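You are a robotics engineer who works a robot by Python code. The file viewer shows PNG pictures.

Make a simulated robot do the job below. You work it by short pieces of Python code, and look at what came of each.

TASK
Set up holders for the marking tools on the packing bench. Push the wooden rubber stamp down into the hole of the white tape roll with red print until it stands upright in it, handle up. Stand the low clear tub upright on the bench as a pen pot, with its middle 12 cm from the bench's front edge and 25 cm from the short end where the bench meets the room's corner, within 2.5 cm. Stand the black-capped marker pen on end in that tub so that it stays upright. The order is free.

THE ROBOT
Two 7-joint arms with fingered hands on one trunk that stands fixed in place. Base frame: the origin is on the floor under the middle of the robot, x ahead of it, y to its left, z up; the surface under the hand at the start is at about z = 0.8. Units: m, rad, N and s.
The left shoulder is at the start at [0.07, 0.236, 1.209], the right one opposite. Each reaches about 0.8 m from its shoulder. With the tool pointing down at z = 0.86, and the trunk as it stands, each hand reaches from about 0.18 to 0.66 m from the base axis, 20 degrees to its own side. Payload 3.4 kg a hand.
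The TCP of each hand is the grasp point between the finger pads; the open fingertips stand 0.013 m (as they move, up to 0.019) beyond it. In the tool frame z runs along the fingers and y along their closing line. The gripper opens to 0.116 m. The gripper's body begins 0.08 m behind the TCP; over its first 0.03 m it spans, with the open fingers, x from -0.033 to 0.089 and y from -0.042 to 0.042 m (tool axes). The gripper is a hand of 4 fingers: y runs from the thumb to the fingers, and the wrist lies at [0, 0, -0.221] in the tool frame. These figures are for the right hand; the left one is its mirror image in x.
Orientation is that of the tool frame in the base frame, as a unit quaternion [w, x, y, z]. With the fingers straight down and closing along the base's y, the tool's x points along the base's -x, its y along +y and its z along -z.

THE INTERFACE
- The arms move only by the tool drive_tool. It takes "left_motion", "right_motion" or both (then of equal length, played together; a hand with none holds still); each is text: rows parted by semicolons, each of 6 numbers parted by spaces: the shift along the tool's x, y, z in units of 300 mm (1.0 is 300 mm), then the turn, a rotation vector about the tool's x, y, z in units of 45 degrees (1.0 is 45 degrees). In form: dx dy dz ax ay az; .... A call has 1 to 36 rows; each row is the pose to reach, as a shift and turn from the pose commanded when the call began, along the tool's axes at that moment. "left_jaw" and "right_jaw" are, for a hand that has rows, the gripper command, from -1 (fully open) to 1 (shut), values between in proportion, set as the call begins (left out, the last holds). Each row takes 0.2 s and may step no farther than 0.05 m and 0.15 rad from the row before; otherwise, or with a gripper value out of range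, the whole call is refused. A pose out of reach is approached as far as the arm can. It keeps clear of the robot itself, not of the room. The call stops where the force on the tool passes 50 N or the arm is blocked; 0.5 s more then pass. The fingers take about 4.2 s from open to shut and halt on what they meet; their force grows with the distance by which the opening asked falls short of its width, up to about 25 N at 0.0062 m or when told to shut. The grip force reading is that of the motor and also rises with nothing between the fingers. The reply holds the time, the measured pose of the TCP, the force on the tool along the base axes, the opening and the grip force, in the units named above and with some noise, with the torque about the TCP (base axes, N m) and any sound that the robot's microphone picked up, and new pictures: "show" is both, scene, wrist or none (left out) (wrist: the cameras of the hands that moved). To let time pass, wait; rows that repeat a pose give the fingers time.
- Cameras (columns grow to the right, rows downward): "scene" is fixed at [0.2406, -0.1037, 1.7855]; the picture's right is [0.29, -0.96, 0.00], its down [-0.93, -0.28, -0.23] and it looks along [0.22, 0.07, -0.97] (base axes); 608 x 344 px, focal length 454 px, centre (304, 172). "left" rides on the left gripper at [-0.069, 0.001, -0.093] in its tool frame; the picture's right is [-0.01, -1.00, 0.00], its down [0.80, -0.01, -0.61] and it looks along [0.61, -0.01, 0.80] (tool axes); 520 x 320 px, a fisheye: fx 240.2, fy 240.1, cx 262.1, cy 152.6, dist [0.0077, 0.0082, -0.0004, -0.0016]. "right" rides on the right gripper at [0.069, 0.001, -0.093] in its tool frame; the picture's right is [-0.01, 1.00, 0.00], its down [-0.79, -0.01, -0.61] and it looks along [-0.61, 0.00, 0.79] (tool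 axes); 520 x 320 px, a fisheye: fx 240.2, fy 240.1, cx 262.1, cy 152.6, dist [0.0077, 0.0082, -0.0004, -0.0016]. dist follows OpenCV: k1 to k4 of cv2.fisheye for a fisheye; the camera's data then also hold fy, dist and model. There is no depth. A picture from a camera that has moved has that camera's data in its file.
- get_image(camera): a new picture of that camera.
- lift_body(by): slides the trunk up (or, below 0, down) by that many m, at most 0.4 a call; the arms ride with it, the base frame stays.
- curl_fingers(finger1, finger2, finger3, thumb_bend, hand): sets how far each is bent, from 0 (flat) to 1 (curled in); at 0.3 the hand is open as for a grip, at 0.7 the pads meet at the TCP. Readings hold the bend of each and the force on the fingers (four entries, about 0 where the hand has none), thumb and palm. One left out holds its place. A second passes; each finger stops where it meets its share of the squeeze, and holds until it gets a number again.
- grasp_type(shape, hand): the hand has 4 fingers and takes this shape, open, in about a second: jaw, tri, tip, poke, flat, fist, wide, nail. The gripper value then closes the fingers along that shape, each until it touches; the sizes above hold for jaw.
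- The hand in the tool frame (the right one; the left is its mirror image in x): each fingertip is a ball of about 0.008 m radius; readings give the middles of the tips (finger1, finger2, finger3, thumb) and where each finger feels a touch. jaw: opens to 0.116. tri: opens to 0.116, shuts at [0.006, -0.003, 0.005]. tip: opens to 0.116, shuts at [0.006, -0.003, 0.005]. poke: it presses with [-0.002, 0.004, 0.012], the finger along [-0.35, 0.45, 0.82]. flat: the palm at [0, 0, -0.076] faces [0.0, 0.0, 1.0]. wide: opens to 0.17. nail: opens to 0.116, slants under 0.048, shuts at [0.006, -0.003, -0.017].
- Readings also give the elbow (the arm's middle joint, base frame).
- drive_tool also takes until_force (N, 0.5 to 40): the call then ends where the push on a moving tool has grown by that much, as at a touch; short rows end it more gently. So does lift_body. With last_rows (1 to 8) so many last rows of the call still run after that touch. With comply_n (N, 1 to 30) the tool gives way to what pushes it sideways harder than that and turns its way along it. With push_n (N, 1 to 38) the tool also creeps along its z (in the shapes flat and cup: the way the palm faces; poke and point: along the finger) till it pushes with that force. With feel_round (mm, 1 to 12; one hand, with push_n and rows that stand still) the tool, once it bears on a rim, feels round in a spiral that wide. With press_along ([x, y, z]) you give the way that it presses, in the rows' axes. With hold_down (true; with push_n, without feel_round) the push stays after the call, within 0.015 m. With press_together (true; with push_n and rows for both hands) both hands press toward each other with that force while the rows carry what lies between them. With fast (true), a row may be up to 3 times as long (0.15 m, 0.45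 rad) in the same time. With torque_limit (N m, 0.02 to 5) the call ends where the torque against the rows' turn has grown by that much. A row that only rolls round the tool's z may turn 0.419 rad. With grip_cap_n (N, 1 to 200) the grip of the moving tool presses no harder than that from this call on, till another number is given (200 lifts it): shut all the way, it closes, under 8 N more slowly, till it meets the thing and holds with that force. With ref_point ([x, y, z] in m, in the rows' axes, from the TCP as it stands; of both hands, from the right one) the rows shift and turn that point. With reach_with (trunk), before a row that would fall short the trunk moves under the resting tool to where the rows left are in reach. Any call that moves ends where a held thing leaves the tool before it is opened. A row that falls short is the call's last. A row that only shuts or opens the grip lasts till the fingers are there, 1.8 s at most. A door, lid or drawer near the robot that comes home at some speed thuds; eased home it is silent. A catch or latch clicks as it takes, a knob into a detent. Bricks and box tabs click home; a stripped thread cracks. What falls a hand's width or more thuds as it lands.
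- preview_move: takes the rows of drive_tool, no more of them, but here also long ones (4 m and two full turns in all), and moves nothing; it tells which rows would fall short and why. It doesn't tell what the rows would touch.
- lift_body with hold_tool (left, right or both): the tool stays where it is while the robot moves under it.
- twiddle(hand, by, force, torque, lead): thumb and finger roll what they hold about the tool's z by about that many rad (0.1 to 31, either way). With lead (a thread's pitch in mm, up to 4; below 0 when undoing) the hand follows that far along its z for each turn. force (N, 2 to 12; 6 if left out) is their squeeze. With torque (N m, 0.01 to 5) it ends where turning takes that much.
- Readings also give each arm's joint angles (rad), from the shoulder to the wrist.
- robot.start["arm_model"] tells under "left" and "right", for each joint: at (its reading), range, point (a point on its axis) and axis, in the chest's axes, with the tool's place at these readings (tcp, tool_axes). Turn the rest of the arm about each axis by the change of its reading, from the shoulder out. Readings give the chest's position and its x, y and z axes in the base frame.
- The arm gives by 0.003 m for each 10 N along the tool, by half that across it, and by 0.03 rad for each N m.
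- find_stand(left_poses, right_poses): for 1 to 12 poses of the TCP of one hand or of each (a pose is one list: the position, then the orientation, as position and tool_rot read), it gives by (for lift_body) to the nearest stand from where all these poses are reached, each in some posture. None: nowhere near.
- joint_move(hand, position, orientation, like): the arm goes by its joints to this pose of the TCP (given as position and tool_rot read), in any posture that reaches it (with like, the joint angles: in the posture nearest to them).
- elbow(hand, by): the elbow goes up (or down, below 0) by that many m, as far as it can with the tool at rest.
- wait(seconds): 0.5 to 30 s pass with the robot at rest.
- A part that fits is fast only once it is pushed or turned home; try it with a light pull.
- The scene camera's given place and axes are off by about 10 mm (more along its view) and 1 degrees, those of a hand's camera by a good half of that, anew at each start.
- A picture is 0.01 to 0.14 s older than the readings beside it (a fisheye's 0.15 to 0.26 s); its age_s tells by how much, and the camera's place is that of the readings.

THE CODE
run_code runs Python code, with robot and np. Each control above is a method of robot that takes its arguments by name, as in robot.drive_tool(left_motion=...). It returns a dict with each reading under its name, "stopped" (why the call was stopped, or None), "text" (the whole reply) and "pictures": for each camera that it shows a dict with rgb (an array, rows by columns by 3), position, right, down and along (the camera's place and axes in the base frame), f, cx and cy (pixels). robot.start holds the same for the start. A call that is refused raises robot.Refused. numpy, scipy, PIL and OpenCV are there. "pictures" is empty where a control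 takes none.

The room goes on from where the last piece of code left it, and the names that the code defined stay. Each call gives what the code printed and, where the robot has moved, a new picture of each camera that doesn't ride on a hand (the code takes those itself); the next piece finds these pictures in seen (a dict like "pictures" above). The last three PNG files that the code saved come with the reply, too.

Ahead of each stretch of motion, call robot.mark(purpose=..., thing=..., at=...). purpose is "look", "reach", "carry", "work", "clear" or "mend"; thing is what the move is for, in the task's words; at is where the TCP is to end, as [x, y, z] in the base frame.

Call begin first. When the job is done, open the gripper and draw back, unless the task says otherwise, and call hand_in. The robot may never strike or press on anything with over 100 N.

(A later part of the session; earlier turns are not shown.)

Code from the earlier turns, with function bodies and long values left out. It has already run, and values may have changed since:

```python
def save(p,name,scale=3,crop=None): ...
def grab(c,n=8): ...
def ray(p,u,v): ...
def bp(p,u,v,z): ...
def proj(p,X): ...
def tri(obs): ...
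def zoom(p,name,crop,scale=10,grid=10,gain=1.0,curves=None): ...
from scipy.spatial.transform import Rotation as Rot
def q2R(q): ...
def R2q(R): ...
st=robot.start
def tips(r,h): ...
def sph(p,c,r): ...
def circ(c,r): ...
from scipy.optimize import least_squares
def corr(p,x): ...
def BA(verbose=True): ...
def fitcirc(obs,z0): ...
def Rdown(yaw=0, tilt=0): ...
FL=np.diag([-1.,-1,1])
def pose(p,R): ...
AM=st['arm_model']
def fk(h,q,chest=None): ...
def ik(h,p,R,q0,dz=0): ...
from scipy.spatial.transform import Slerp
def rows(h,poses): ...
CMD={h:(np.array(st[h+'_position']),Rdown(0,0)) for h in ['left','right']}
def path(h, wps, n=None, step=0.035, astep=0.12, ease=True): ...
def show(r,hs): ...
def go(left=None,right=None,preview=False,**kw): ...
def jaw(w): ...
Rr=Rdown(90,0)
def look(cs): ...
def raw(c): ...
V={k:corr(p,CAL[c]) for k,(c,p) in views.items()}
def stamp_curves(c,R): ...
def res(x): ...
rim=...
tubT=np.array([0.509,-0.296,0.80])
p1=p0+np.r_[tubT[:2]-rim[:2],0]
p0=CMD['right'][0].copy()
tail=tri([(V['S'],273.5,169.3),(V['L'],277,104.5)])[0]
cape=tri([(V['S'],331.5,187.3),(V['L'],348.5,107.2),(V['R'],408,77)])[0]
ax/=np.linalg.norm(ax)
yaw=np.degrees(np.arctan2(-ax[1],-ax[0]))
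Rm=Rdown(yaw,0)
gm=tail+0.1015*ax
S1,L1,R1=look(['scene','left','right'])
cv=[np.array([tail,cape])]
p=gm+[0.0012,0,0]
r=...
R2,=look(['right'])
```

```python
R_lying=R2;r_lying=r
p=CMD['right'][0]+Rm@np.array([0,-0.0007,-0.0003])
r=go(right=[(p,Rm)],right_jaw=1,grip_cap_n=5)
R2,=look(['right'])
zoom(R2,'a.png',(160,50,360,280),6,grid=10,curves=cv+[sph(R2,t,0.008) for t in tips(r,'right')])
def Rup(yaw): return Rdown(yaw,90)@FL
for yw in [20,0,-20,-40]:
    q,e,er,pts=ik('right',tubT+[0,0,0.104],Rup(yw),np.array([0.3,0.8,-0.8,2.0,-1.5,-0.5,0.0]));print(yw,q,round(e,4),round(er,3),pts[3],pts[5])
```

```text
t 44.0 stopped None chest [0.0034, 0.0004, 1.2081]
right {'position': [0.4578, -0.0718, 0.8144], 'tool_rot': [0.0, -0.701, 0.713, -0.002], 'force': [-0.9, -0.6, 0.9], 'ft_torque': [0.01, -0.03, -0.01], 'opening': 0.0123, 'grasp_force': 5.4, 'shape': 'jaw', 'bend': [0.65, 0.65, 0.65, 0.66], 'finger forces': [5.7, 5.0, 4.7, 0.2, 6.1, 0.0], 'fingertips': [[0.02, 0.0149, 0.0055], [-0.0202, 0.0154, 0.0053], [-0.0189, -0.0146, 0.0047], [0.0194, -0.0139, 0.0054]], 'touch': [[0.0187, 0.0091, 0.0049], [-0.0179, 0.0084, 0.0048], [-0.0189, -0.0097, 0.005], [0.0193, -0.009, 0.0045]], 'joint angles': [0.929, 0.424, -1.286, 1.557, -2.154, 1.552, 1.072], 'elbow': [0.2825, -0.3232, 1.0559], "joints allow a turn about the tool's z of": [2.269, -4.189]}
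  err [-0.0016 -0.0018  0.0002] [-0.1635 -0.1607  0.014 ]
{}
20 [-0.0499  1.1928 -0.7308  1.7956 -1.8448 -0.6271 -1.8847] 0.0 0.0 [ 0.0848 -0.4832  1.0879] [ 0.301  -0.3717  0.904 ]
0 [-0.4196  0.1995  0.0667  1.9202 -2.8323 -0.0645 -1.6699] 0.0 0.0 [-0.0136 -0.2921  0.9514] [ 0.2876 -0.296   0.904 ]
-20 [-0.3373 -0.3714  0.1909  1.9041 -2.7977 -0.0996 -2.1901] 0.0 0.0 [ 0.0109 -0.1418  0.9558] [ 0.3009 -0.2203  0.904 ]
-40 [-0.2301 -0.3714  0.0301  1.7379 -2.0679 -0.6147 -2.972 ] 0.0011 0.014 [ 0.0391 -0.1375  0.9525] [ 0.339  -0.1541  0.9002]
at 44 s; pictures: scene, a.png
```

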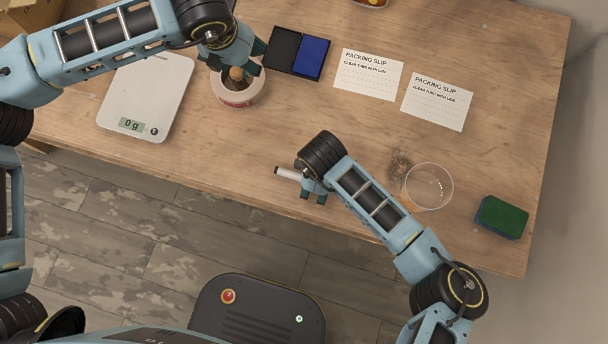

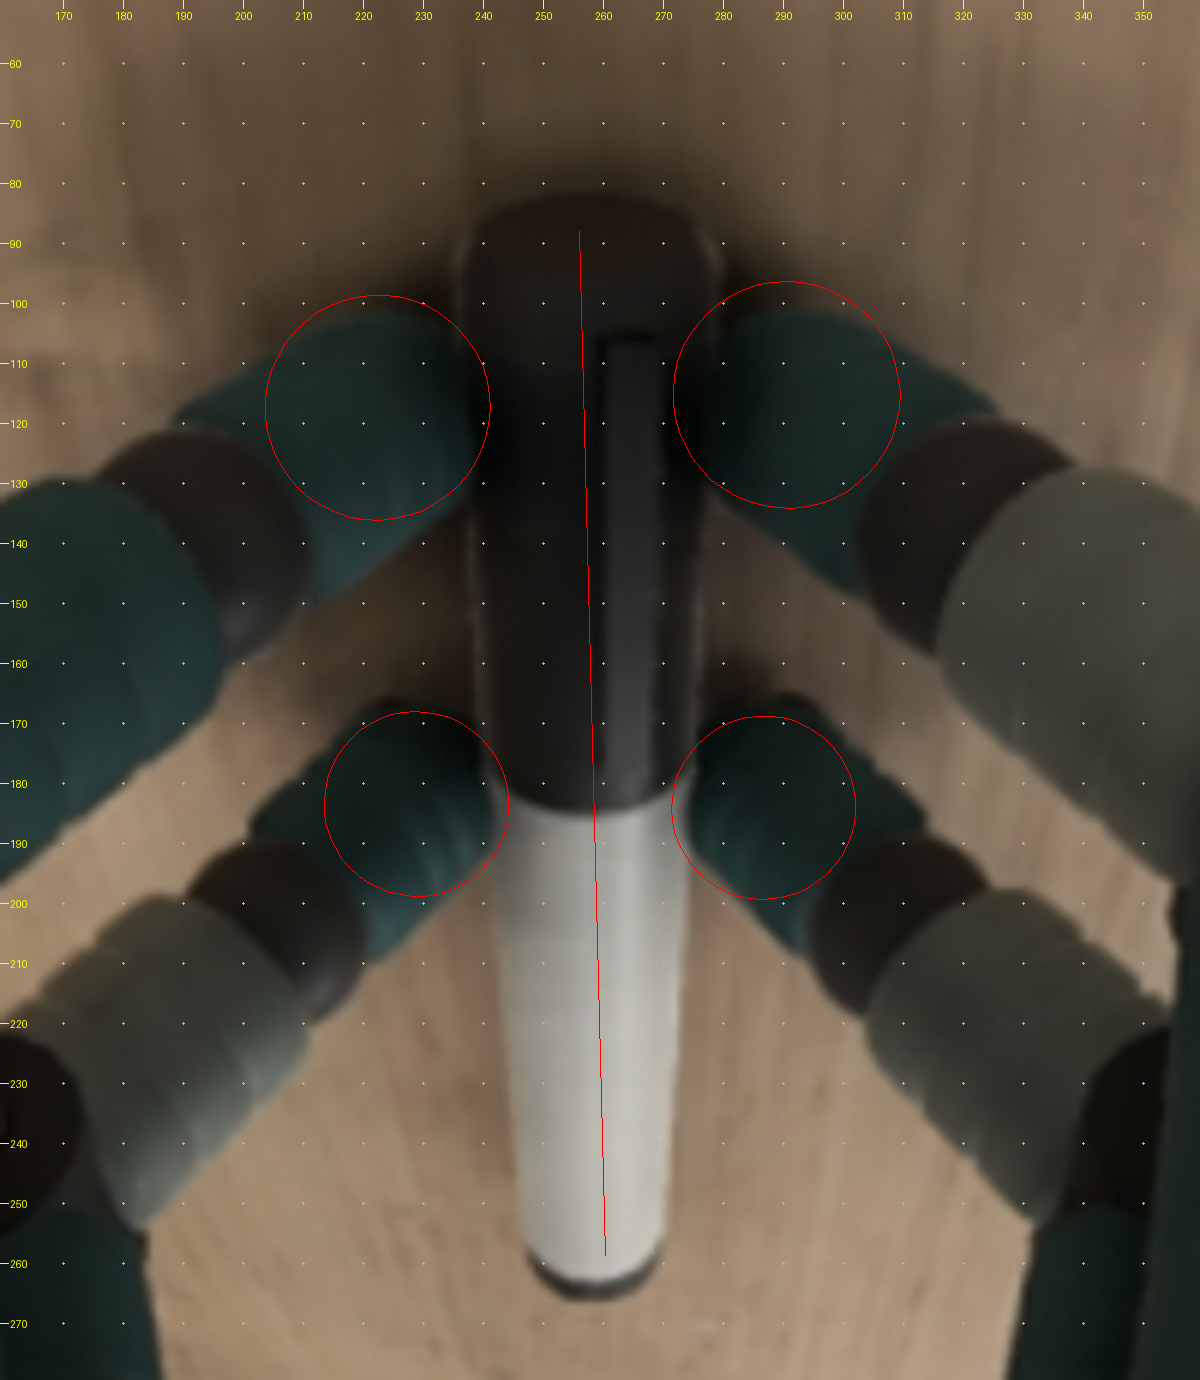

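```python
R_grip=R2;r_grip=r
p0=CMD['right'][0].copy()
over=tubT+[0,0,0.19]
def carry(yw):
    Rf=Rup(yw);sl=Slerp([0,1],Rot.from_matrix([Rm,Rf]))
    return path('right',[(p0+[0,0,0.05],Rm),(p0+[0.02,-0.07,0.17],sl(0.45).as_matrix()),(over+[0,0,0.005],Rf)],step=0.03,astep=0.11)
for yw in [40,20,0,-20,-40,-55]:
    pl=carry(yw);pl=pl+[(tubT+[0,0,z],Rup(yw)) for z in [0.16,0.13,0.104]]
    q=np.array(r['right_joint angles']);mx=0;me=0;Q=[]
    for p_,R_x in pl:
        q2,e,er,pts=ik('right',p_,R_x,q);mx=max(mx,np.abs(q2-q).max());me=max(me,e);q=q2;Q.append(q)
    print(yw,len(pl),q,round(mx,2),round(me,4),'min|j6|',np.abs(np.array(Q)[:,5]).min().round(2),pts[3])
    go(right=pl,preview=True)
```

```text
40 31 [-0.0562  0.0865  0.5533  1.6474 -1.5706  1.2374 -2.972 ] 2.67 0.0092 min|j6| 0.89 [ 0.0785 -0.2746  0.9354]
31 right hand would fall short: row 16, 17, 18, 19, 20, 21, 22, 23, 24, 25, 26, 27, 28, 29, 30, 31 (row 16: joint 5 at its end (1 is at the shoulder); short by 0.003 m and 0.035 rad; another posture of the arm reaches the last pose; with reach_with the robot looks for a place from which the rows are in reach)
right fingertips at the last pose, as now bent (base frame): [[0.522, -0.305, 0.924], [0.522, -0.306, 0.886], [0.502, -0.283, 0.886], [0.503, -0.283, 0.924]]
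20 29 [ 1.4307  1.1558 -2.5156  1.7959 -1.3841 -1.1068 -1.9122] 1.49 0.0393 min|j6| 0.05 [ 0.1906 -0.4796  1.167 ]
29 right hand would fall short: row 17, 18, 19, 20, 21, 22, 23, 24, 25, 26, 27, 28, 29 (row 17: joint 3, 5 at its end (1 is at the shoulder); short by 0.005 m and 0.052 rad; another posture of the arm reaches the last pose; with reach_with the robot looks for a place from which the rows are in reach)
right fingertips at the last pose, as now bent (base frame): [[0.518, -0.31, 0.924], [0.518, -0.31, 0.886], [0.508, -0.281, 0.886], [0.508, -0.282, 0.924]]
0 27 [ 1.6926  0.411  -2.5356  1.986  -2.8323  1.7436  0.9464] 0.34 0.0529 min|j6| 1.57 [ 0.3276 -0.3304  1.2154]
27 right hand would fall short: row 18, 19, 20, 21, 22, 23, 24, 25, 26, 27 (row 18: joint 3, 5 at its end (1 is at the shoulder); short by 0.008 m and 0.052 rad; another posture of the arm reaches the last pose; with reach_with the robot looks for a place from which the rows are in reach)
right fingertips at the last pose, as now bent (base frame): [[0.513, -0.312, 0.924], [0.513, -0.312, 0.886], [0.513, -0.282, 0.886], [0.513, -0.283, 0.924]]
-20 25 [ 1.5684  0.3655 -2.5356  1.8513 -2.8323  1.8962  1.058 ] 0.25 0.0272 min|j6| 1.57 [ 0.3307 -0.3185  1.1833]
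25 right hand would fall short: row 19, 20, 21, 22, 23, 24, 25 (row 19: joint 3, 5 at its end (1 is at the shoulder); short by 0.01 m and 0.07 rad; another posture of the arm reaches the last pose; with reach_with the robot looks for a place from which the rows are in reach)
right fingertips at the last pose, as now bent (base frame): [[0.508, -0.313, 0.924], [0.508, -0.313, 0.886], [0.518, -0.285, 0.886], [0.518, -0.286, 0.924]]
-40 24 [ 1.4846  0.354  -2.5356  1.7369 -2.8323  1.9771  1.1027] 0.13 0.0054 min|j6| 1.57 [ 0.3286 -0.3155  1.1615]
24 right hand would fall short: row 21, 22 (row 21: joint 3, 6 at its end (1 is at the shoulder); short by 0.004 m and 0.017 rad; another posture of the arm reaches the last pose; with reach_with the robot looks for a place from which the rows are in reach)
right fingertips at the last pose, as now bent (base frame): [[0.502, -0.312, 0.924], [0.502, -0.312, 0.886], [0.522, -0.289, 0.886], [0.521, -0.29, 0.924]]
-55 23 [ 1.49    0.2099 -2.5356  1.5556 -2.5024  1.9771  1.1539] 0.12 0.0065 min|j6| 1.57 [ 0.3376 -0.2771  1.1622]
23 right hand would fall short: row 20, 21 (row 20: joint 3, 6 at its end (1 is at the shoulder); short by 0.004 m and 0.035 rad; another posture of the arm reaches the last pose; with reach_with the robot looks for a place from which the rows are in reach)
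right fingertips at the last pose, as now bent (base frame): [[0.499, -0.31, 0.924], [0.499, -0.31, 0.886], [0.523, -0.293, 0.886], [0.522, -0.293, 0.924]]
at 44 s; pictures: scene
```

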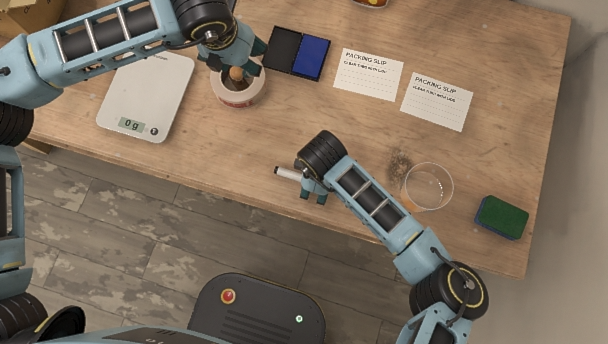

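```python
def margin(p,R,dz,q0=np.array([1.4,0.3,-2.3,1.6,-2.5,1.8,1.1])):
    rg=np.array(AM['right']['range']);ch=np.array(st['chest position'])+[0,0,dz]
    def res(q):
        a,b,_=fk('right',q,ch);m=np.minimum(q-rg[:,0],rg[:,1]-q)
        return np.r_[(a-p)*100,Rot.from_matrix(b@R.T).as_rotvec()*20,0.05*np.exp(-m*8)]
    s=least_squares(res,q0);q=s.x
    return q,np.minimum(q-rg[:,0],rg[:,1]-q).min(),np.linalg.norm(s.fun[:3])/100
for dz in [0,0.06,0.10,0.14]:
    for yw in [-35,-45,-55]:
        o=[margin(tubT+[0,0,z],Rup(yw),dz) for z in [0.19,0.104]]
        print(dz,yw,[(round(a[1],2),round(a[2],4)) for a in o],o[1][0])
```

```text
0 -35 [(np.float64(-0.06), np.float64(0.0)), (np.float64(-0.08), np.float64(0.0))] [ 1.5225  0.356  -2.6438  1.8008 -2.9211  1.9516  1.1626]
0 -45 [(np.float64(-0.03), np.float64(0.0)), (np.float64(0.0), np.float64(0.0))] [ 1.4718  0.3211 -2.5352  1.6919 -2.7709  2.0026  1.1215]
0 -55 [(np.float64(-0.02), np.float64(0.0)), (np.float64(-0.0), np.float64(0.0))] [ 1.4708  0.2155 -2.5257  1.5531 -2.5289  2.0102  1.1504]
0.06 -35 [(np.float64(-0.08), np.float64(0.0)), (np.float64(-0.08), np.float64(0.0))] [ 1.3322  0.2802 -2.6467  1.5607 -2.9295  1.8948  1.2144]
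0.06 -45 [(np.float64(-0.01), np.float64(0.0)), (np.float64(0.03), np.float64(0.0))] [ 1.2813  0.2519 -2.5315  1.4479 -2.8067  1.9342  1.1521]
0.06 -55 [(np.float64(-0.01), np.float64(0.0)), (np.float64(0.05), np.float64(0.0))] [ 1.2439  0.1893 -2.4623  1.2991 -2.6576  1.959   1.1148]
0.1 -35 [(np.float64(-0.08), np.float64(0.0)), (np.float64(-0.08), np.float64(0.0))] [ 1.1984  0.2261 -2.6462  1.3687 -2.9331  1.8364  1.2381]
0.1 -45 [(np.float64(0.02), np.float64(0.0)), (np.float64(0.03), np.float64(0.0))] [ 1.1492  0.1919 -2.5335  1.2471 -2.819   1.8652  1.1672]
0.1 -55 [(np.float64(0.0), np.float64(0.0)), (np.float64(0.12), np.float64(0.0))] [ 1.0962  0.1354 -2.4394  1.0801 -2.7101  1.8852  1.1   ]
0.14 -35 [(np.float64(-0.08), np.float64(0.0)), (np.float64(-0.08), np.float64(0.0))] [ 1.0511  0.1649 -2.6447  1.1358 -2.9357  1.7551  1.2525]
0.14 -45 [(np.float64(0.03), np.float64(0.0)), (np.float64(0.03), np.float64(0.0))] [ 0.9993  0.1176 -2.5366  0.9929 -2.8278  1.7689  1.1712]
0.14 -55 [(np.float64(0.04), np.float64(0.0)), (np.float64(0.12), np.float64(0.0))] [ 0.9306  0.0408 -2.4413  0.7759 -2.7321  1.7645  1.0825]
at 44 s; pictures: none, as the robot has not moved
```

```python
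qn=np.array(r['right_joint angles'])
qa,_,_,_=ik('right',p0+[0,0,0.07],Rm,qn)
rg=np.array(AM['right']['range'])
cands={}
for yw in [0,10,20,30,40]:
  for q0 in [np.array([0.5,0.9,-1.2,1.8,-2.0,-0.7,-1.2])]:
    qb,e,er,pts=ik('right',over+[0,0,0.005],Rup(yw),q0)
    qc,e2,_,pts2=ik('right',tubT+[0,0,0.104],Rup(yw),qb)
    print(yw,qb,qc,round(e,4),pts[3],pts2[3])
    tr_=[fk('right',qa+(qb-qa)*t) for t in np.linspace(0,1,25)]
    cands[yw]=(qb,tr_)
    for a in tr_[::4]: print('    ',a[0],'foot',a[0]-0.102*a[1][:,0],'z',a[1][:,2])
    go(right=[(a[0],a[1]) for a in tr_]+[(tubT+[0,0,z],Rup(yw)) for z in [0.16,0.13,0.104]],preview=True)
```

```text
0 [ 0.497   1.3792 -1.2519  2.2146 -0.938  -1.0224 -2.6059] [ 0.4227  1.1755 -1.3385  1.9207 -1.1621 -1.0598 -2.4439] 0.0 [ 0.1148 -0.4994  1.1425] [ 0.1292 -0.4777  1.0907]
     [ 0.4594 -0.07    0.8842] foot [0.4612 0.032  0.8842] z [ 0.  0. -1.]
     [ 0.4479 -0.0243  0.8705] foot [0.3966 0.0561 0.9067] z [ 0.0113  0.4162 -0.9092]
     [0.4493 0.0009 0.8935] foot [0.3639 0.0456 0.9269] z [ 0.1173  0.7281 -0.6754]
     [ 0.4705 -0.0117  0.9338] foot [0.3751 0.0239 0.9282] z [ 0.3421  0.8544 -0.3912]
     [ 0.5024 -0.0702  0.9699] foot [ 0.4303 -0.0202  0.9178] z [ 0.6368  0.7549 -0.1571]
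     [ 0.5232 -0.1706  0.9893] foot [ 0.4972 -0.1245  0.9021] z [ 0.8948  0.4454 -0.0312]
     [ 0.509 -0.296  0.995] foot [ 0.509 -0.296  0.893] z [1.     0.0001 0.0001]
28 every row is in reach
right fingertips at the last pose, as now bent (base frame): [[0.513, -0.312, 0.924], [0.513, -0.312, 0.886], [0.513, -0.282, 0.886], [0.513, -0.283, 0.924]]
10 [ 0.4793  1.4695 -1.2314  2.1651 -1.1419 -0.8248 -2.3692] [ 0.4114  1.2473 -1.3181  1.8752 -1.3722 -0.8983 -2.2263] 0.0 [ 0.103  -0.5054  1.1635] [ 0.1212 -0.4866  1.1066]
     [ 0.4594 -0.07    0.8842] foot [0.4612 0.032  0.8842] z [ 0.  0. -1.]
     [ 0.4544 -0.043   0.8634] foot [0.4077 0.0418 0.8954] z [ 0.0261  0.365  -0.9307]
     [ 0.4584 -0.0319  0.8729] foot [0.3776 0.0218 0.9045] z [ 0.137   0.6471 -0.75  ]
     [ 0.4755 -0.049   0.9011] foot [ 0.3813 -0.0099  0.8982] z [ 0.3414  0.7846 -0.5175]
     [ 0.4993 -0.1013  0.9351] foot [ 0.4215 -0.0581  0.8852] z [ 0.6015  0.7422 -0.2955]
     [ 0.5158 -0.1873  0.9664] foot [ 0.4794 -0.1491  0.8791] z [ 0.8434  0.5232 -0.1229]
     [ 0.509 -0.296  0.995] foot [ 0.509 -0.296  0.893] z [0.9848 0.1737 0.0001]
28 every row is in reach
right fingertips at the last pose, as now bent (base frame): [[0.516, -0.311, 0.924], [0.516, -0.311, 0.886], [0.51, -0.282, 0.886], [0.511, -0.283, 0.924]]
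20 [ 0.4735  1.5205 -1.2079  2.0808 -1.4613 -0.6786 -2.0314] [ 0.4158  1.2885 -1.2977  1.7959 -1.6652 -0.7852 -1.9305] 0.0 [ 0.0969 -0.5079  1.1761] [ 0.1179 -0.4911  1.1167]
     [ 0.4594 -0.07    0.8842] foot [0.4612 0.032  0.8842] z [ 0.  0. -1.]
     [ 0.466  -0.061   0.8575] foot [0.4253 0.0286 0.8843] z [ 0.0603  0.3106 -0.9486]
     [ 0.4772 -0.0656  0.8558] foot [ 0.4031 -0.0007  0.8823] z [ 0.1909  0.5506 -0.8127]
     [ 0.493  -0.0911  0.8734] foot [ 0.4029 -0.0435  0.87  ] z [ 0.3827  0.6805 -0.6249]
     [ 0.5089 -0.1404  0.9047] foot [ 0.429  -0.0993  0.8564] z [ 0.6029  0.6807 -0.4161]
     [ 0.5169 -0.2114  0.9458] foot [ 0.4732 -0.1805  0.8589] z [ 0.8044  0.5572 -0.2059]
     [ 0.509 -0.296  0.995] foot [ 0.509 -0.296  0.893] z [0.9397 0.3421 0.    ]
28 every row is in reach
right fingertips at the last pose, as now bent (base frame): [[0.518, -0.31, 0.924], [0.518, -0.31, 0.886], [0.508, -0.281, 0.886], [0.508, -0.282, 0.924]]
30 [ 0.4893  1.5299 -1.1898  1.9664 -1.8922 -0.6194 -1.5963] [ 0.4339  1.2958 -1.2746  1.6852 -2.029  -0.7476 -1.5726] 0.0 [ 0.0965 -0.5083  1.1792] [ 0.1193 -0.4918  1.1197]
     [ 0.4594 -0.07    0.8842] foot [0.4612 0.032  0.8842] z [ 0.  0. -1.]
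     [ 0.4835 -0.0769  0.8541] foot [0.4502 0.0171 0.8753] z [ 0.1172  0.2571 -0.9593]
     [ 0.5069 -0.098   0.8459] foot [ 0.4424 -0.0212  0.8645] z [ 0.2855  0.4459 -0.8483]
     [ 0.5256 -0.1344  0.8578] foot [ 0.4434 -0.0747  0.8488] z [ 0.4765  0.5529 -0.6836]
     [ 0.5346 -0.1836  0.8882] foot [ 0.458  -0.1389  0.8377] z [ 0.6562  0.5831 -0.479 ]
     [ 0.5298 -0.2399  0.9349] foot [ 0.484  -0.2133  0.8477] z [ 0.7936  0.5562 -0.2469]
     [ 0.509 -0.296  0.995] foot [ 0.509 -0.296  0.893] z [0.866 0.5   0.   ]
28 every row is in reach
right fingertips at the last pose, as now bent (base frame): [[0.52, -0.308, 0.924], [0.52, -0.308, 0.886], [0.505, -0.282, 0.886], [0.505, -0.283, 0.924]]
40 [ 0.5392  1.5002 -1.1895  1.8265 -2.3352 -0.6685 -1.1617] [ 0.4708  1.2686 -1.2547  1.5447 -2.3979 -0.8014 -1.2193] 0.0 [ 0.1021 -0.507   1.1737] [ 0.126  -0.4891  1.1158]
     [ 0.4594 -0.07    0.8842] foot [0.4612 0.032  0.8842] z [ 0.  0. -1.]
     [ 0.5042 -0.0883  0.8543] foot [0.4784 0.009  0.8711] z [ 0.1858  0.215  -0.9588]
     [ 0.5433 -0.123   0.8469] foot [ 0.4893 -0.0371  0.8577] z [ 0.4012  0.358  -0.8432]
     [ 0.5678 -0.1691  0.8608] foot [ 0.4962 -0.0985  0.8436] z [ 0.5979  0.4438 -0.6675]
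     [ 0.5713 -0.2182  0.8933] foot [ 0.5027 -0.1678  0.8373] z [ 0.7374  0.5024 -0.4515]
     [ 0.5515 -0.2622  0.94  ] foot [ 0.5089 -0.2368  0.8508] z [ 0.7964  0.5634 -0.2201]
     [ 0.509 -0.296  0.995] foot [ 0.509 -0.296  0.893] z [0.7661 0.6428 0.    ]
28 every row is in reach
right fingertips at the last pose, as now bent (base frame): [[0.522, -0.305, 0.924], [0.522, -0.306, 0.886], [0.502, -0.283, 0.886], [0.503, -0.283, 0.924]]
at 44 s; pictures: scene
```

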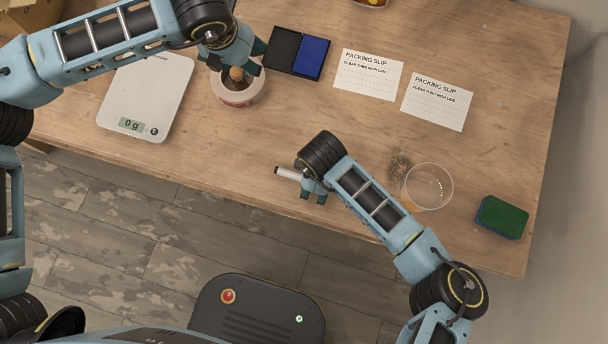

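```python
YW=15;Rf=Rup(YW)
over=tubT+[0,0,0.19]
qb,_,_,_=ik('right',over,Rf,np.array([0.5,0.9,-1.2,1.8,-2.0,-0.7,-1.2]))
q0_,_,_,_=ik('right',p0,Rm,qn)
qa,_,_,_=ik('right',p0+[0,0,0.13],Rm,qn)
tr_=[fk('right',qa+(qb-qa)*t)[:2] for t in np.linspace(0,1,9)]
wps=[(p0+[0,0,0.05],Rm)]
for t,(a,b) in zip(np.linspace(0,1,9)[1:],tr_[1:]):
    a=a.copy();a[2]=0.89+0.103*np.sin(t*np.pi/2);wps.append((a,b))
wps[-1]=(over,Rf)
pl=path('right',wps,step=0.03,astep=0.125)
q=qn
for a,b in pl:
    q,e,_,_=ik('right',a,b,q)
    print(a,'foot',a-0.102*b[:,0],'cam',a+b@[0.085,0,-0.09],q.round(2))
go(right=pl+[(tubT+[0,0,z],Rf) for z in [0.16,0.13,0.104]],preview=True)
```

```text
[ 0.4594 -0.0699  0.8239] foot [0.4612 0.0321 0.8239] cam [ 0.4579 -0.1549  0.9139] [ 0.95  0.41 -1.27  1.54 -2.14  1.57  1.06]
[ 0.4595 -0.0691  0.8433] foot [0.4613 0.0328 0.8433] cam [ 0.458  -0.1541  0.9333] [ 0.97  0.42 -1.26  1.58 -2.11  1.61  1.08]
[ 0.4598 -0.0664  0.8676] foot [0.4586 0.0356 0.8698] cam [ 0.4604 -0.1534  0.9557] [ 1.    0.43 -1.23  1.62 -2.08  1.64  1.06]
[ 0.4602 -0.0635  0.8806] foot [0.449  0.0374 0.89  ] cam [ 0.4679 -0.1562  0.9624] [ 0.99  0.48 -1.2   1.68 -2.04  1.6   0.96]
[ 0.4607 -0.0591  0.8931] foot [0.4398 0.0393 0.9094] cam [ 0.4763 -0.1563  0.9682] [ 0.99  0.51 -1.16  1.71 -1.99  1.56  0.86]
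[ 0.4615 -0.0549  0.9037] foot [0.4308 0.0397 0.9265] cam [ 0.4853 -0.1553  0.9721] [ 0.98  0.54 -1.13  1.73 -1.94  1.52  0.74]
[ 0.4624 -0.0511  0.9127] foot [0.4225 0.0387 0.9404] cam [ 0.4924 -0.1536  0.9752] [ 0.97  0.58 -1.1   1.77 -1.91  1.47  0.64]
[ 0.4635 -0.0477  0.9197] foot [0.4148 0.0363 0.9509] cam [ 0.4991 -0.1516  0.9768] [ 0.94  0.61 -1.08  1.8  -1.89  1.4   0.53]
[ 0.4649 -0.0451  0.9253] foot [0.4076 0.0321 0.9593] cam [ 0.5063 -0.1496  0.9773] [ 0.92  0.65 -1.05  1.82 -1.86  1.34  0.4 ]
[ 0.4667 -0.0436  0.931 ] foot [0.4015 0.0266 0.9658] cam [ 0.5131 -0.1479  0.979 ] [ 0.89  0.68 -1.02  1.84 -1.83  1.27  0.28]
[ 0.4691 -0.0432  0.9367] foot [0.3967 0.0208 0.9693] cam [ 0.5178 -0.1471  0.9831] [ 0.85  0.72 -1.    1.88 -1.82  1.19  0.17]
[ 0.4719 -0.0441  0.9422] foot [0.3929 0.0135 0.9716] cam [ 0.5231 -0.1474  0.9872] [ 0.81  0.76 -0.97  1.9  -1.8   1.11  0.05]
[ 0.4751 -0.0465  0.9476] foot [0.3905 0.0048 0.9724] cam [ 0.5284 -0.1491  0.9919] [ 0.77  0.8  -0.94  1.92 -1.76  1.03 -0.09]
[ 0.4789 -0.0506  0.9529] foot [ 0.3903 -0.0028  0.9695] cam [ 0.5304 -0.1529  0.9998] [ 0.73  0.84 -0.92  1.95 -1.77  0.94 -0.19]
[ 0.4831 -0.0564  0.9579] foot [ 0.3916 -0.012   0.9658] cam [ 0.5326 -0.1586  1.0073] [ 0.69  0.88 -0.9   1.98 -1.76  0.85 -0.31]
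[ 0.4876 -0.064   0.9626] foot [ 0.3943 -0.0227  0.9615] cam [ 0.5346 -0.1662  1.0143] [ 0.64  0.93 -0.87  1.99 -1.72  0.75 -0.46]
[ 0.4921 -0.0734  0.967 ] foot [ 0.3996 -0.0322  0.9545] cam [ 0.5327 -0.1754  1.0241] [ 0.59  0.97 -0.86  2.02 -1.74  0.65 -0.54]
[ 0.4968 -0.0846  0.9711] foot [ 0.4064 -0.0436  0.9475] cam [ 0.5304 -0.1864  1.0328] [ 0.55  1.02 -0.84  2.04 -1.75  0.55 -0.64]
[ 0.5013 -0.0975  0.9748] foot [ 0.4144 -0.0567  0.9404] cam [ 0.5273 -0.1993  1.0404] [ 0.5   1.07 -0.83  2.05 -1.71  0.44 -0.78]
[ 0.5053 -0.1115  0.9781] foot [ 0.4238 -0.0701  0.9327] cam [ 0.5213 -0.2116  1.0492] [ 0.46  1.11 -0.81  2.07 -1.79  0.34 -0.81]
[ 0.509  -0.1271  0.981 ] foot [ 0.4343 -0.0855  0.9254] cam [ 0.5142 -0.2248  1.0569] [ 0.4   1.15 -0.79  2.09 -1.89  0.24 -0.82]
[ 0.5121 -0.144   0.9836] foot [ 0.4454 -0.1028  0.9185] cam [ 0.5061 -0.239   1.0629] [ 0.31  1.18 -0.73  2.1  -2.    0.15 -0.82]
[ 0.5144 -0.1615  0.9858] foot [ 0.4562 -0.1216  0.9122] cam [ 0.4968 -0.2518  1.0687] [ 0.13  1.16 -0.55  2.11 -2.16  0.13 -0.82]
[ 0.516  -0.1795  0.9877] foot [ 0.4667 -0.1422  0.9066] cam [ 0.4866 -0.2634  1.0739] [-0.05  1.1  -0.37  2.12 -2.29  0.13 -0.84]
[ 0.5166 -0.1987  0.9891] foot [ 0.4767 -0.1648  0.9015] cam [ 0.4756 -0.2754  1.0771] [-0.18  1.04 -0.24  2.13 -2.4   0.11 -0.9 ]
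[ 0.516  -0.2188  0.9898] foot [ 0.4859 -0.1891  0.897 ] cam [ 0.4635 -0.2878  1.0782] [-0.28  0.99 -0.14  2.13 -2.48  0.07 -0.97]
[ 0.5148 -0.2378  0.9902] foot [ 0.4927 -0.2145  0.8934] cam [ 0.4527 -0.2961  1.0799] [-0.36  0.91 -0.05  2.13 -2.57  0.08 -1.03]
[ 0.5132 -0.257   0.9903] foot [ 0.4987 -0.2408  0.8906] cam [ 0.442 -0.304  1.08 ] [-0.42  0.84  0.02  2.14 -2.65  0.07 -1.1 ]
[ 0.5112 -0.2764  0.9902] foot [ 0.5042 -0.2681  0.8888] cam [ 0.4318 -0.3117  1.0783] [-0.46  0.77  0.07  2.13 -2.73  0.04 -1.17]
[ 0.5098 -0.2894  0.9901] foot [ 0.5075 -0.2866  0.8881] cam [ 0.4252 -0.3168  1.0763] [-0.48  0.72  0.1   2.12 -2.78  0.02 -1.22]
[ 0.509 -0.296  0.99 ] foot [ 0.509 -0.296  0.888] cam [ 0.4221 -0.3193  1.075 ] [-0.49  0.7   0.11  2.11 -2.8   0.   -1.25]
34 every row is in reach
right fingertips at the last pose, as now bent (base frame): [[0.517, -0.31, 0.924], [0.517, -0.31, 0.886], [0.509, -0.281, 0.886], [0.509, -0.282, 0.924]]
at 44 s; pictures: scene
```

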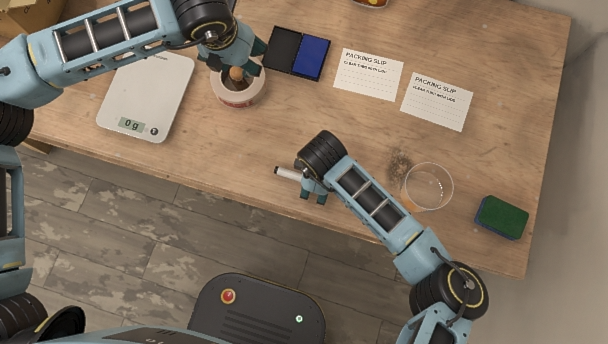

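```python
robot.mark(purpose='carry',thing='black-capped marker pen',at=[0.509,-0.296,0.904])
r=go(right=pl[:4])
ff=np.array(r['right_finger forces'])[[0,1,2,4]]
ok=ff.min()>3 and r['right_opening']>0.011 and not r['stopped'];print(ok)
if ok: r=go(right=pl[4:])
S1,L1,R1=look(['scene','left','right'])
def mk(r):
    Rt=q2R(r['right_tool_rot']);pt=np.array(r['right_position'])
    return np.array([pt+Rt@[x,0,0.005] for x in np.linspace(-0.1015,0.033,10)])
cv=[mk(r),circ([*tubT[:2],0.865],rim[3])]
zoom(R1,'a.png',(160,50,360,280),6,grid=10,curves=cv)
zoom(L1,'b.png',(400,70,520,200),8,grid=10,curves=cv)
zoom(S1,'c.png',(380,130,490,240),9,grid=10,curves=cv)
```

```text
t 45.3 stopped None chest [0.0033, 0.0001, 1.2081]
right {'position': [0.4599, -0.0651, 0.8828], 'tool_rot': [-0.041, 0.743, -0.667, -0.026], 'force': [-0.1, -0.7, -0.2], 'ft_torque': [-0.01, 0.02, -0.02], 'opening': 0.0123, 'grasp_force': 4.2, 'shape': 'jaw', 'bend': [0.65, 0.65, 0.65, 0.66], 'finger forces': [5.8, 4.9, 4.8, 0.0, 5.9, 0.1], 'fingertips': [[0.02, 0.0149, 0.0055], [-0.0202, 0.0154, 0.0053], [-0.0189, -0.0146, 0.0047], [0.0194, -0.0139, 0.0054]], 'touch': [[0.019, 0.0097, 0.0055], [-0.0182, 0.0094, 0.0048], [-0.0185, -0.0092, 0.005], [0.0193, -0.0085, 0.0047]], 'joint angles': [0.995, 0.49, -1.199, 1.702, -2.037, 1.607, 0.977], 'elbow': [0.2853, -0.3403, 1.0797], "joints allow a turn about the tool's z of": [2.443, -4.014]}
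  err [-0.0003 -0.0016  0.0022] [ 0.059   0.0548 -0.0508]
{}
True
t 51.0 stopped None chest [0.0029, -0.0013, 1.2083]
right {'position': [0.5078, -0.2984, 0.9913], 'tool_rot': [-0.093, 0.702, 0.092, 0.7], 'force': [0.7, 0.0, 0.5], 'ft_torque': [0.02, 0.0, -0.01], 'opening': 0.0116, 'grasp_force': 5.0, 'shape': 'jaw', 'bend': [0.65, 0.66, 0.65, 0.66], 'finger forces': [4.9, 5.3, 5.3, 0.0, 5.1, 0.0], 'fingertips': [[0.02, 0.0149, 0.0055], [-0.0197, 0.0141, 0.0048], [-0.0189, -0.0146, 0.0047], [0.0189, -0.0156, 0.0054]], 'touch': [[0.0181, 0.0091, 0.0046], [-0.018, 0.0085, 0.0051], [-0.0194, -0.0094, 0.0056], [0.0191, -0.0087, 0.0045]], 'joint angles': [-0.511, 0.703, 0.127, 2.124, -2.695, -0.002, -1.349], 'elbow': [-0.0054, -0.4181, 1.0132], "joints allow a turn about the tool's z of": [6.283, -1.745]}
  err [-0.0012 -0.0024  0.0013] [0.0592 0.1713 0.034 ]
{}
at 51 s; pictures: scene, a.png, b.png, c.png
```

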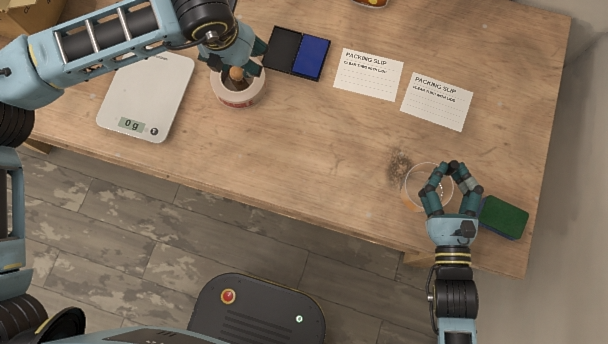

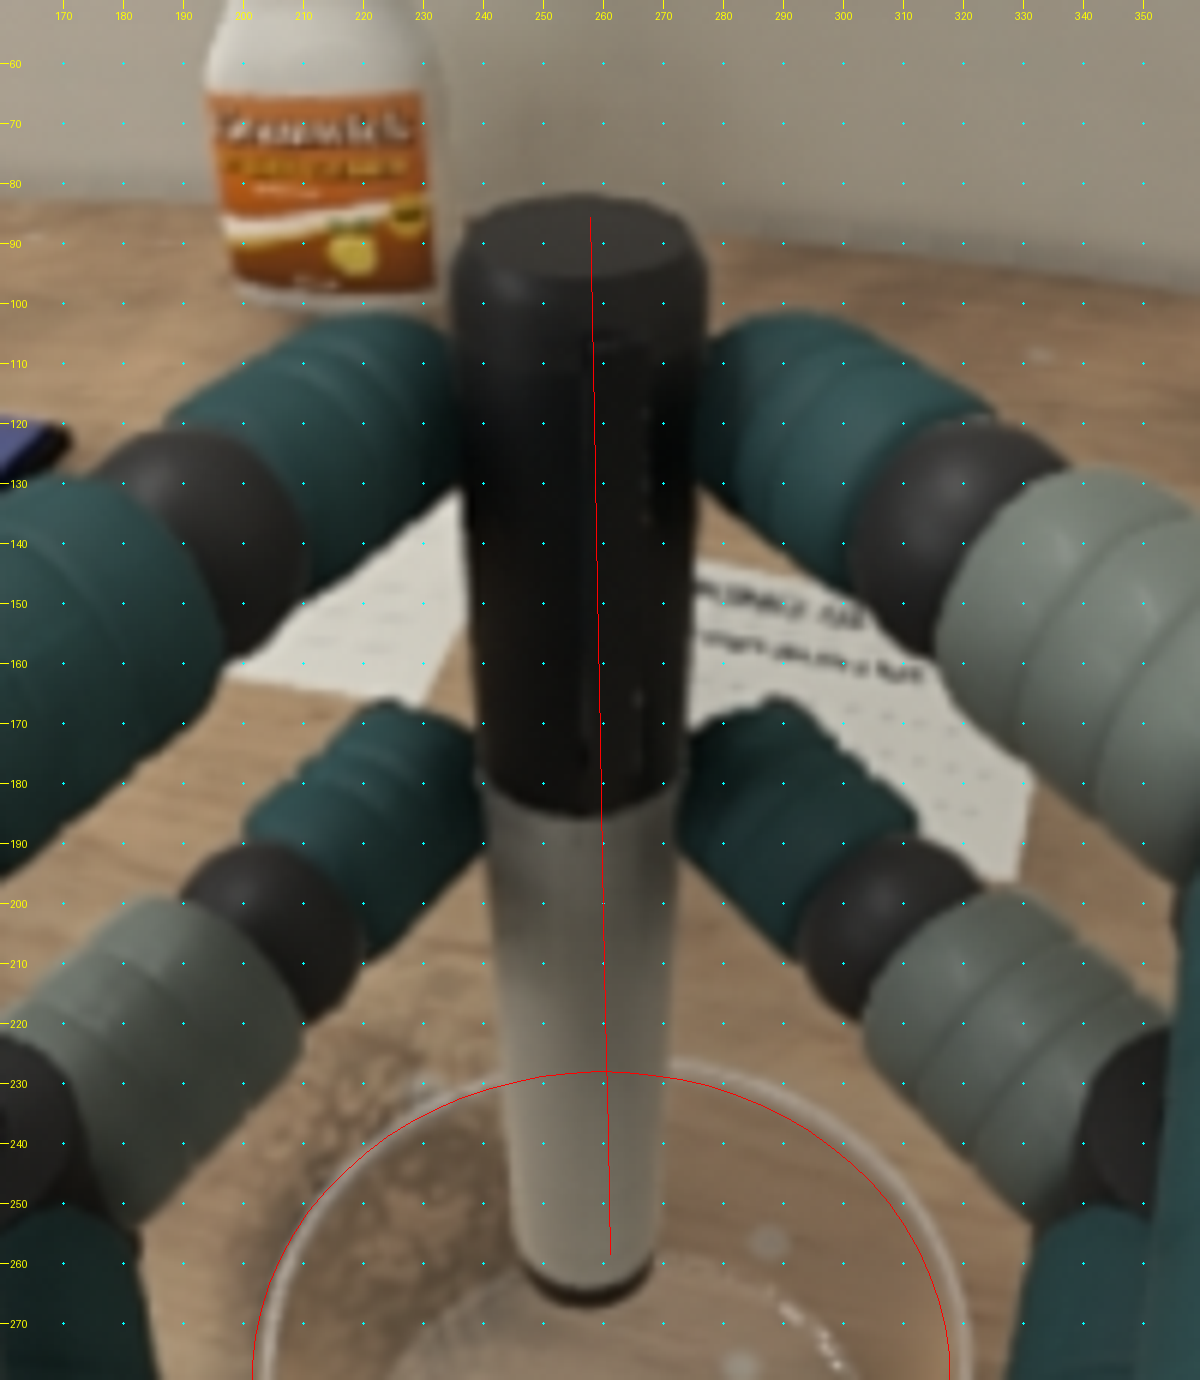

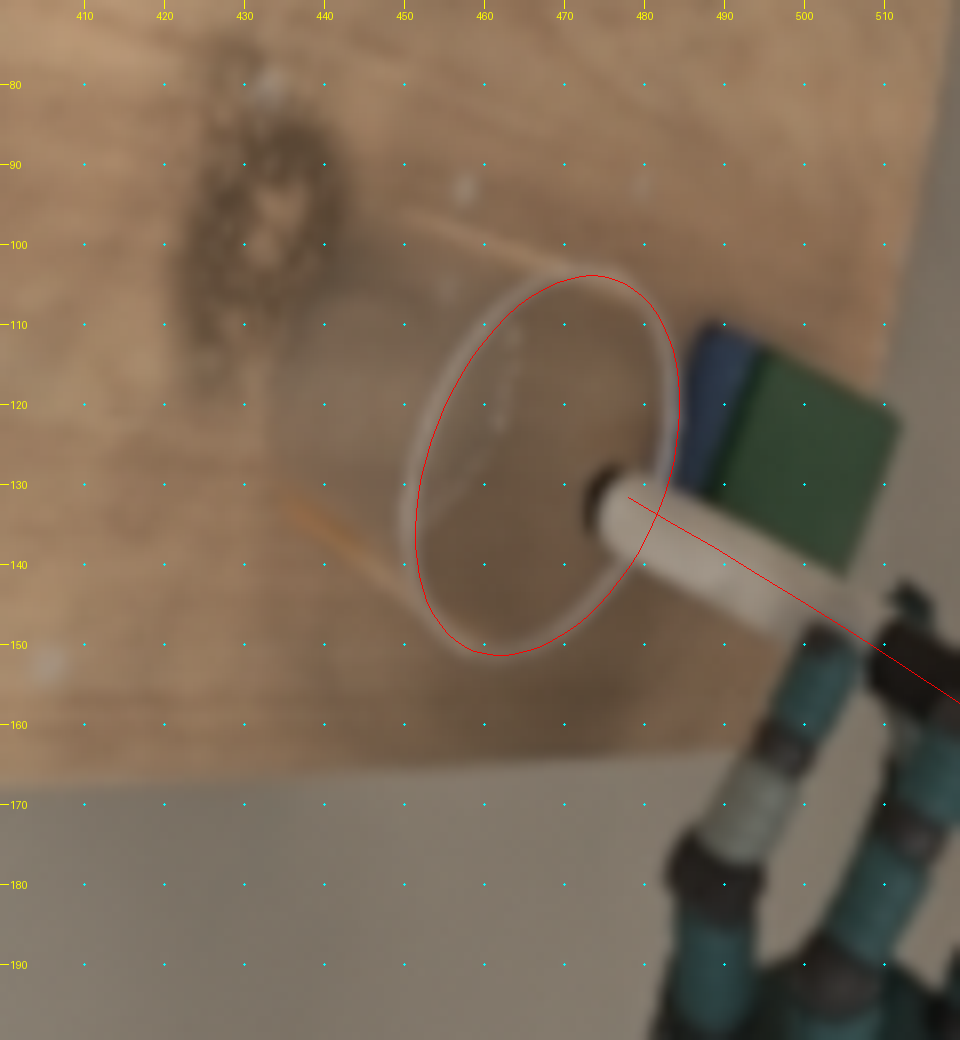

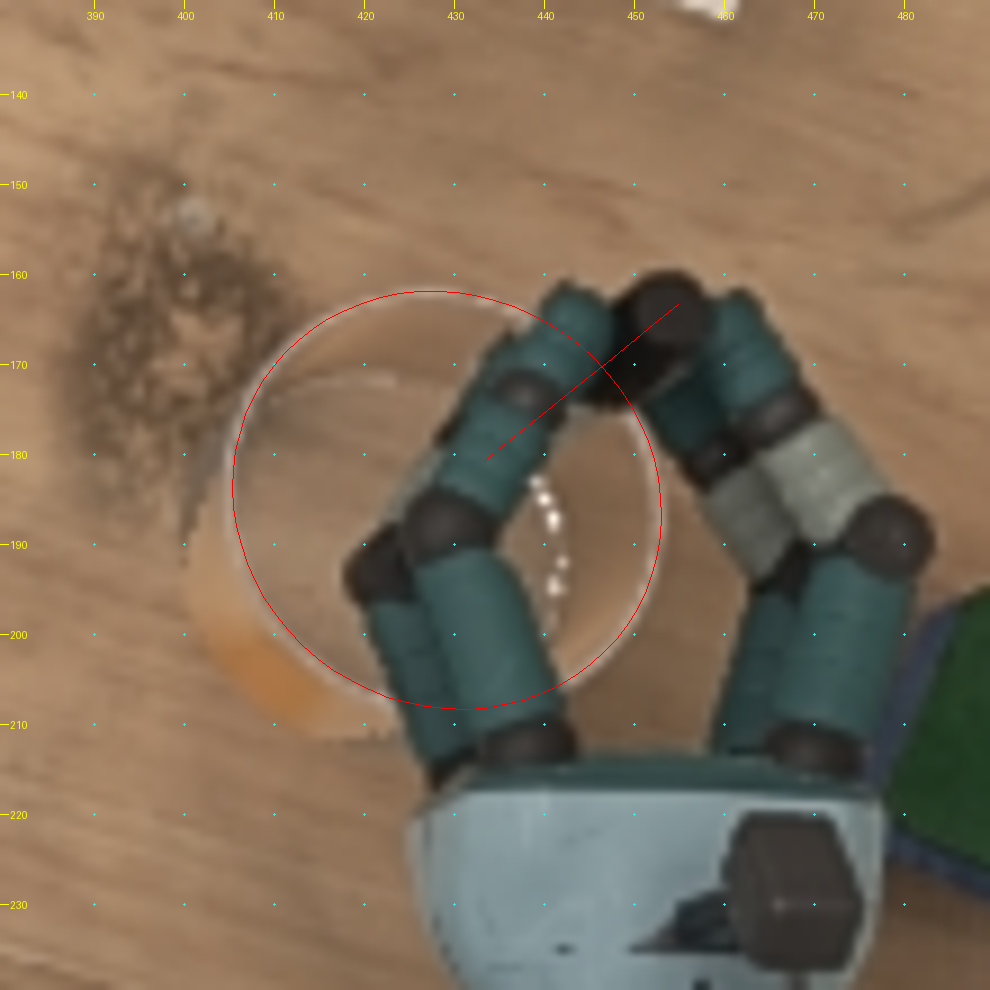

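```python
d=np.array([1,np.radians(0.65),np.radians(0.4)]);d/=np.linalg.norm(d)   # marker's up axis in the tool frame
Rv=Rf@Rot.from_rotvec(np.cross(d,[1,0,0])).as_matrix();print(Rv@d)
foot_t=np.array([0,-0.0005,0.005])-0.1015*d
off=np.array([-0.001,-0.001,0.001])
def at_foot(z): return np.array([tubT[0],tubT[1],z])-Rv@foot_t-off
robot.mark(purpose='carry',thing='black-capped marker pen',at=[float(v) for v in at_foot(0.803)])
r=go(right=path('right',[(at_foot(0.809),Rv)],step=0.02))
if not r['stopped']:
    r=go(right=[(at_foot(z),Rv) for z in np.arange(0.808,0.7995,-0.001)],until_force=1.5)
S1,L1,R1=look(['scene','left','right'])
F=np.array(r['right_position'])+q2R(r['right_tool_rot'])@foot_t;print(F)
cv=[np.array([F+[0,0,z] for z in np.linspace(0,0.134,10)]),circ([*tubT[:2],0.865],rim[3])]
zoom(R1,'a.png',(130,50,390,320),5,grid=10,curves=cv)
zoom(L1,'b.png',(400,70,520,200),8,grid=10,curves=cv)
zoom(S1,'c.png',(380,130,490,240),9,grid=10,curves=cv)
```

```text
[ 0. -0.  1.]
t 52.8 stopped None chest [0.003, -0.0013, 1.2081]
right {'position': [0.5052, -0.2969, 0.911], 'tool_rot': [-0.088, 0.7, 0.094, 0.702], 'force': [1.1, 0.3, -0.3], 'ft_torque': [0.0, 0.03, 0.0], 'opening': 0.0103, 'grasp_force': 5.2, 'shape': 'jaw', 'bend': [0.65, 0.66, 0.65, 0.67], 'finger forces': [5.4, 5.0, 4.6, 0.1, 5.7, 0.1], 'fingertips': [[0.02, 0.0149, 0.0055], [-0.0191, 0.0153, 0.0049], [-0.0189, -0.0146, 0.0047], [0.0189, -0.0144, 0.0048]], 'touch': [[0.019, 0.0101, 0.0053], [-0.018, 0.0086, 0.005], [-0.0193, -0.0097, 0.0056], [0.0187, -0.0077, 0.0049]], 'joint angles': [-0.447, 0.735, -0.087, 1.88, -2.452, -0.262, -1.644], 'elbow': [0.0062, -0.4178, 1.0101], "joints allow a turn about the tool's z of": [5.061, -1.571]}
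  err [-0.0001 -0.0001  0.0015] [ 0.0643  0.3294 -0.2083]
{}
t 54.7 stopped stopped in row 7 (right hand): the force on the tool changed by as much as was asked; the commanded pose now lies on the row's line, as far along as the tool got chest [0.0029, -0.0013, 1.2081]
right {'position': [0.5037, -0.2992, 0.9054], 'tool_rot': [-0.086, 0.698, 0.096, 0.705], 'force': [0.0, -0.2, 1.2], 'ft_torque': [0.0, 0.0, 0.0], 'opening': 0.0103, 'grasp_force': 5.3, 'shape': 'jaw', 'bend': [0.65, 0.66, 0.65, 0.67], 'finger forces': [5.2, 5.0, 4.4, 0.0, 5.8, 0.0], 'fingertips': [[0.02, 0.0149, 0.0055], [-0.0191, 0.0153, 0.0049], [-0.0189, -0.0146, 0.0047], [0.0189, -0.0144, 0.0048]], 'touch': [[0.0193, 0.0104, 0.0051], [-0.0181, 0.0089, 0.0051], [-0.019, -0.0088, 0.0048], [0.019, -0.0082, 0.0045]], 'joint angles': [-0.436, 0.733, -0.103, 1.859, -2.459, -0.286, -1.646], 'elbow': [0.01, -0.4125, 1.0106], "joints allow a turn about the tool's z of": [5.061, -1.571]}
  err [-0.0016 -0.0024  0.0049] [-0.2037 -0.1143 -0.218 ]
{'stopped in row 7 (right hand)': "the force on the tool changed by as much as was asked; the commanded pose now lies on the row's line, as far along as the tool got"}
[ 0.5086 -0.2978  0.8039]
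at 55 s; pictures: scene, a.png, b.png, c.png
```

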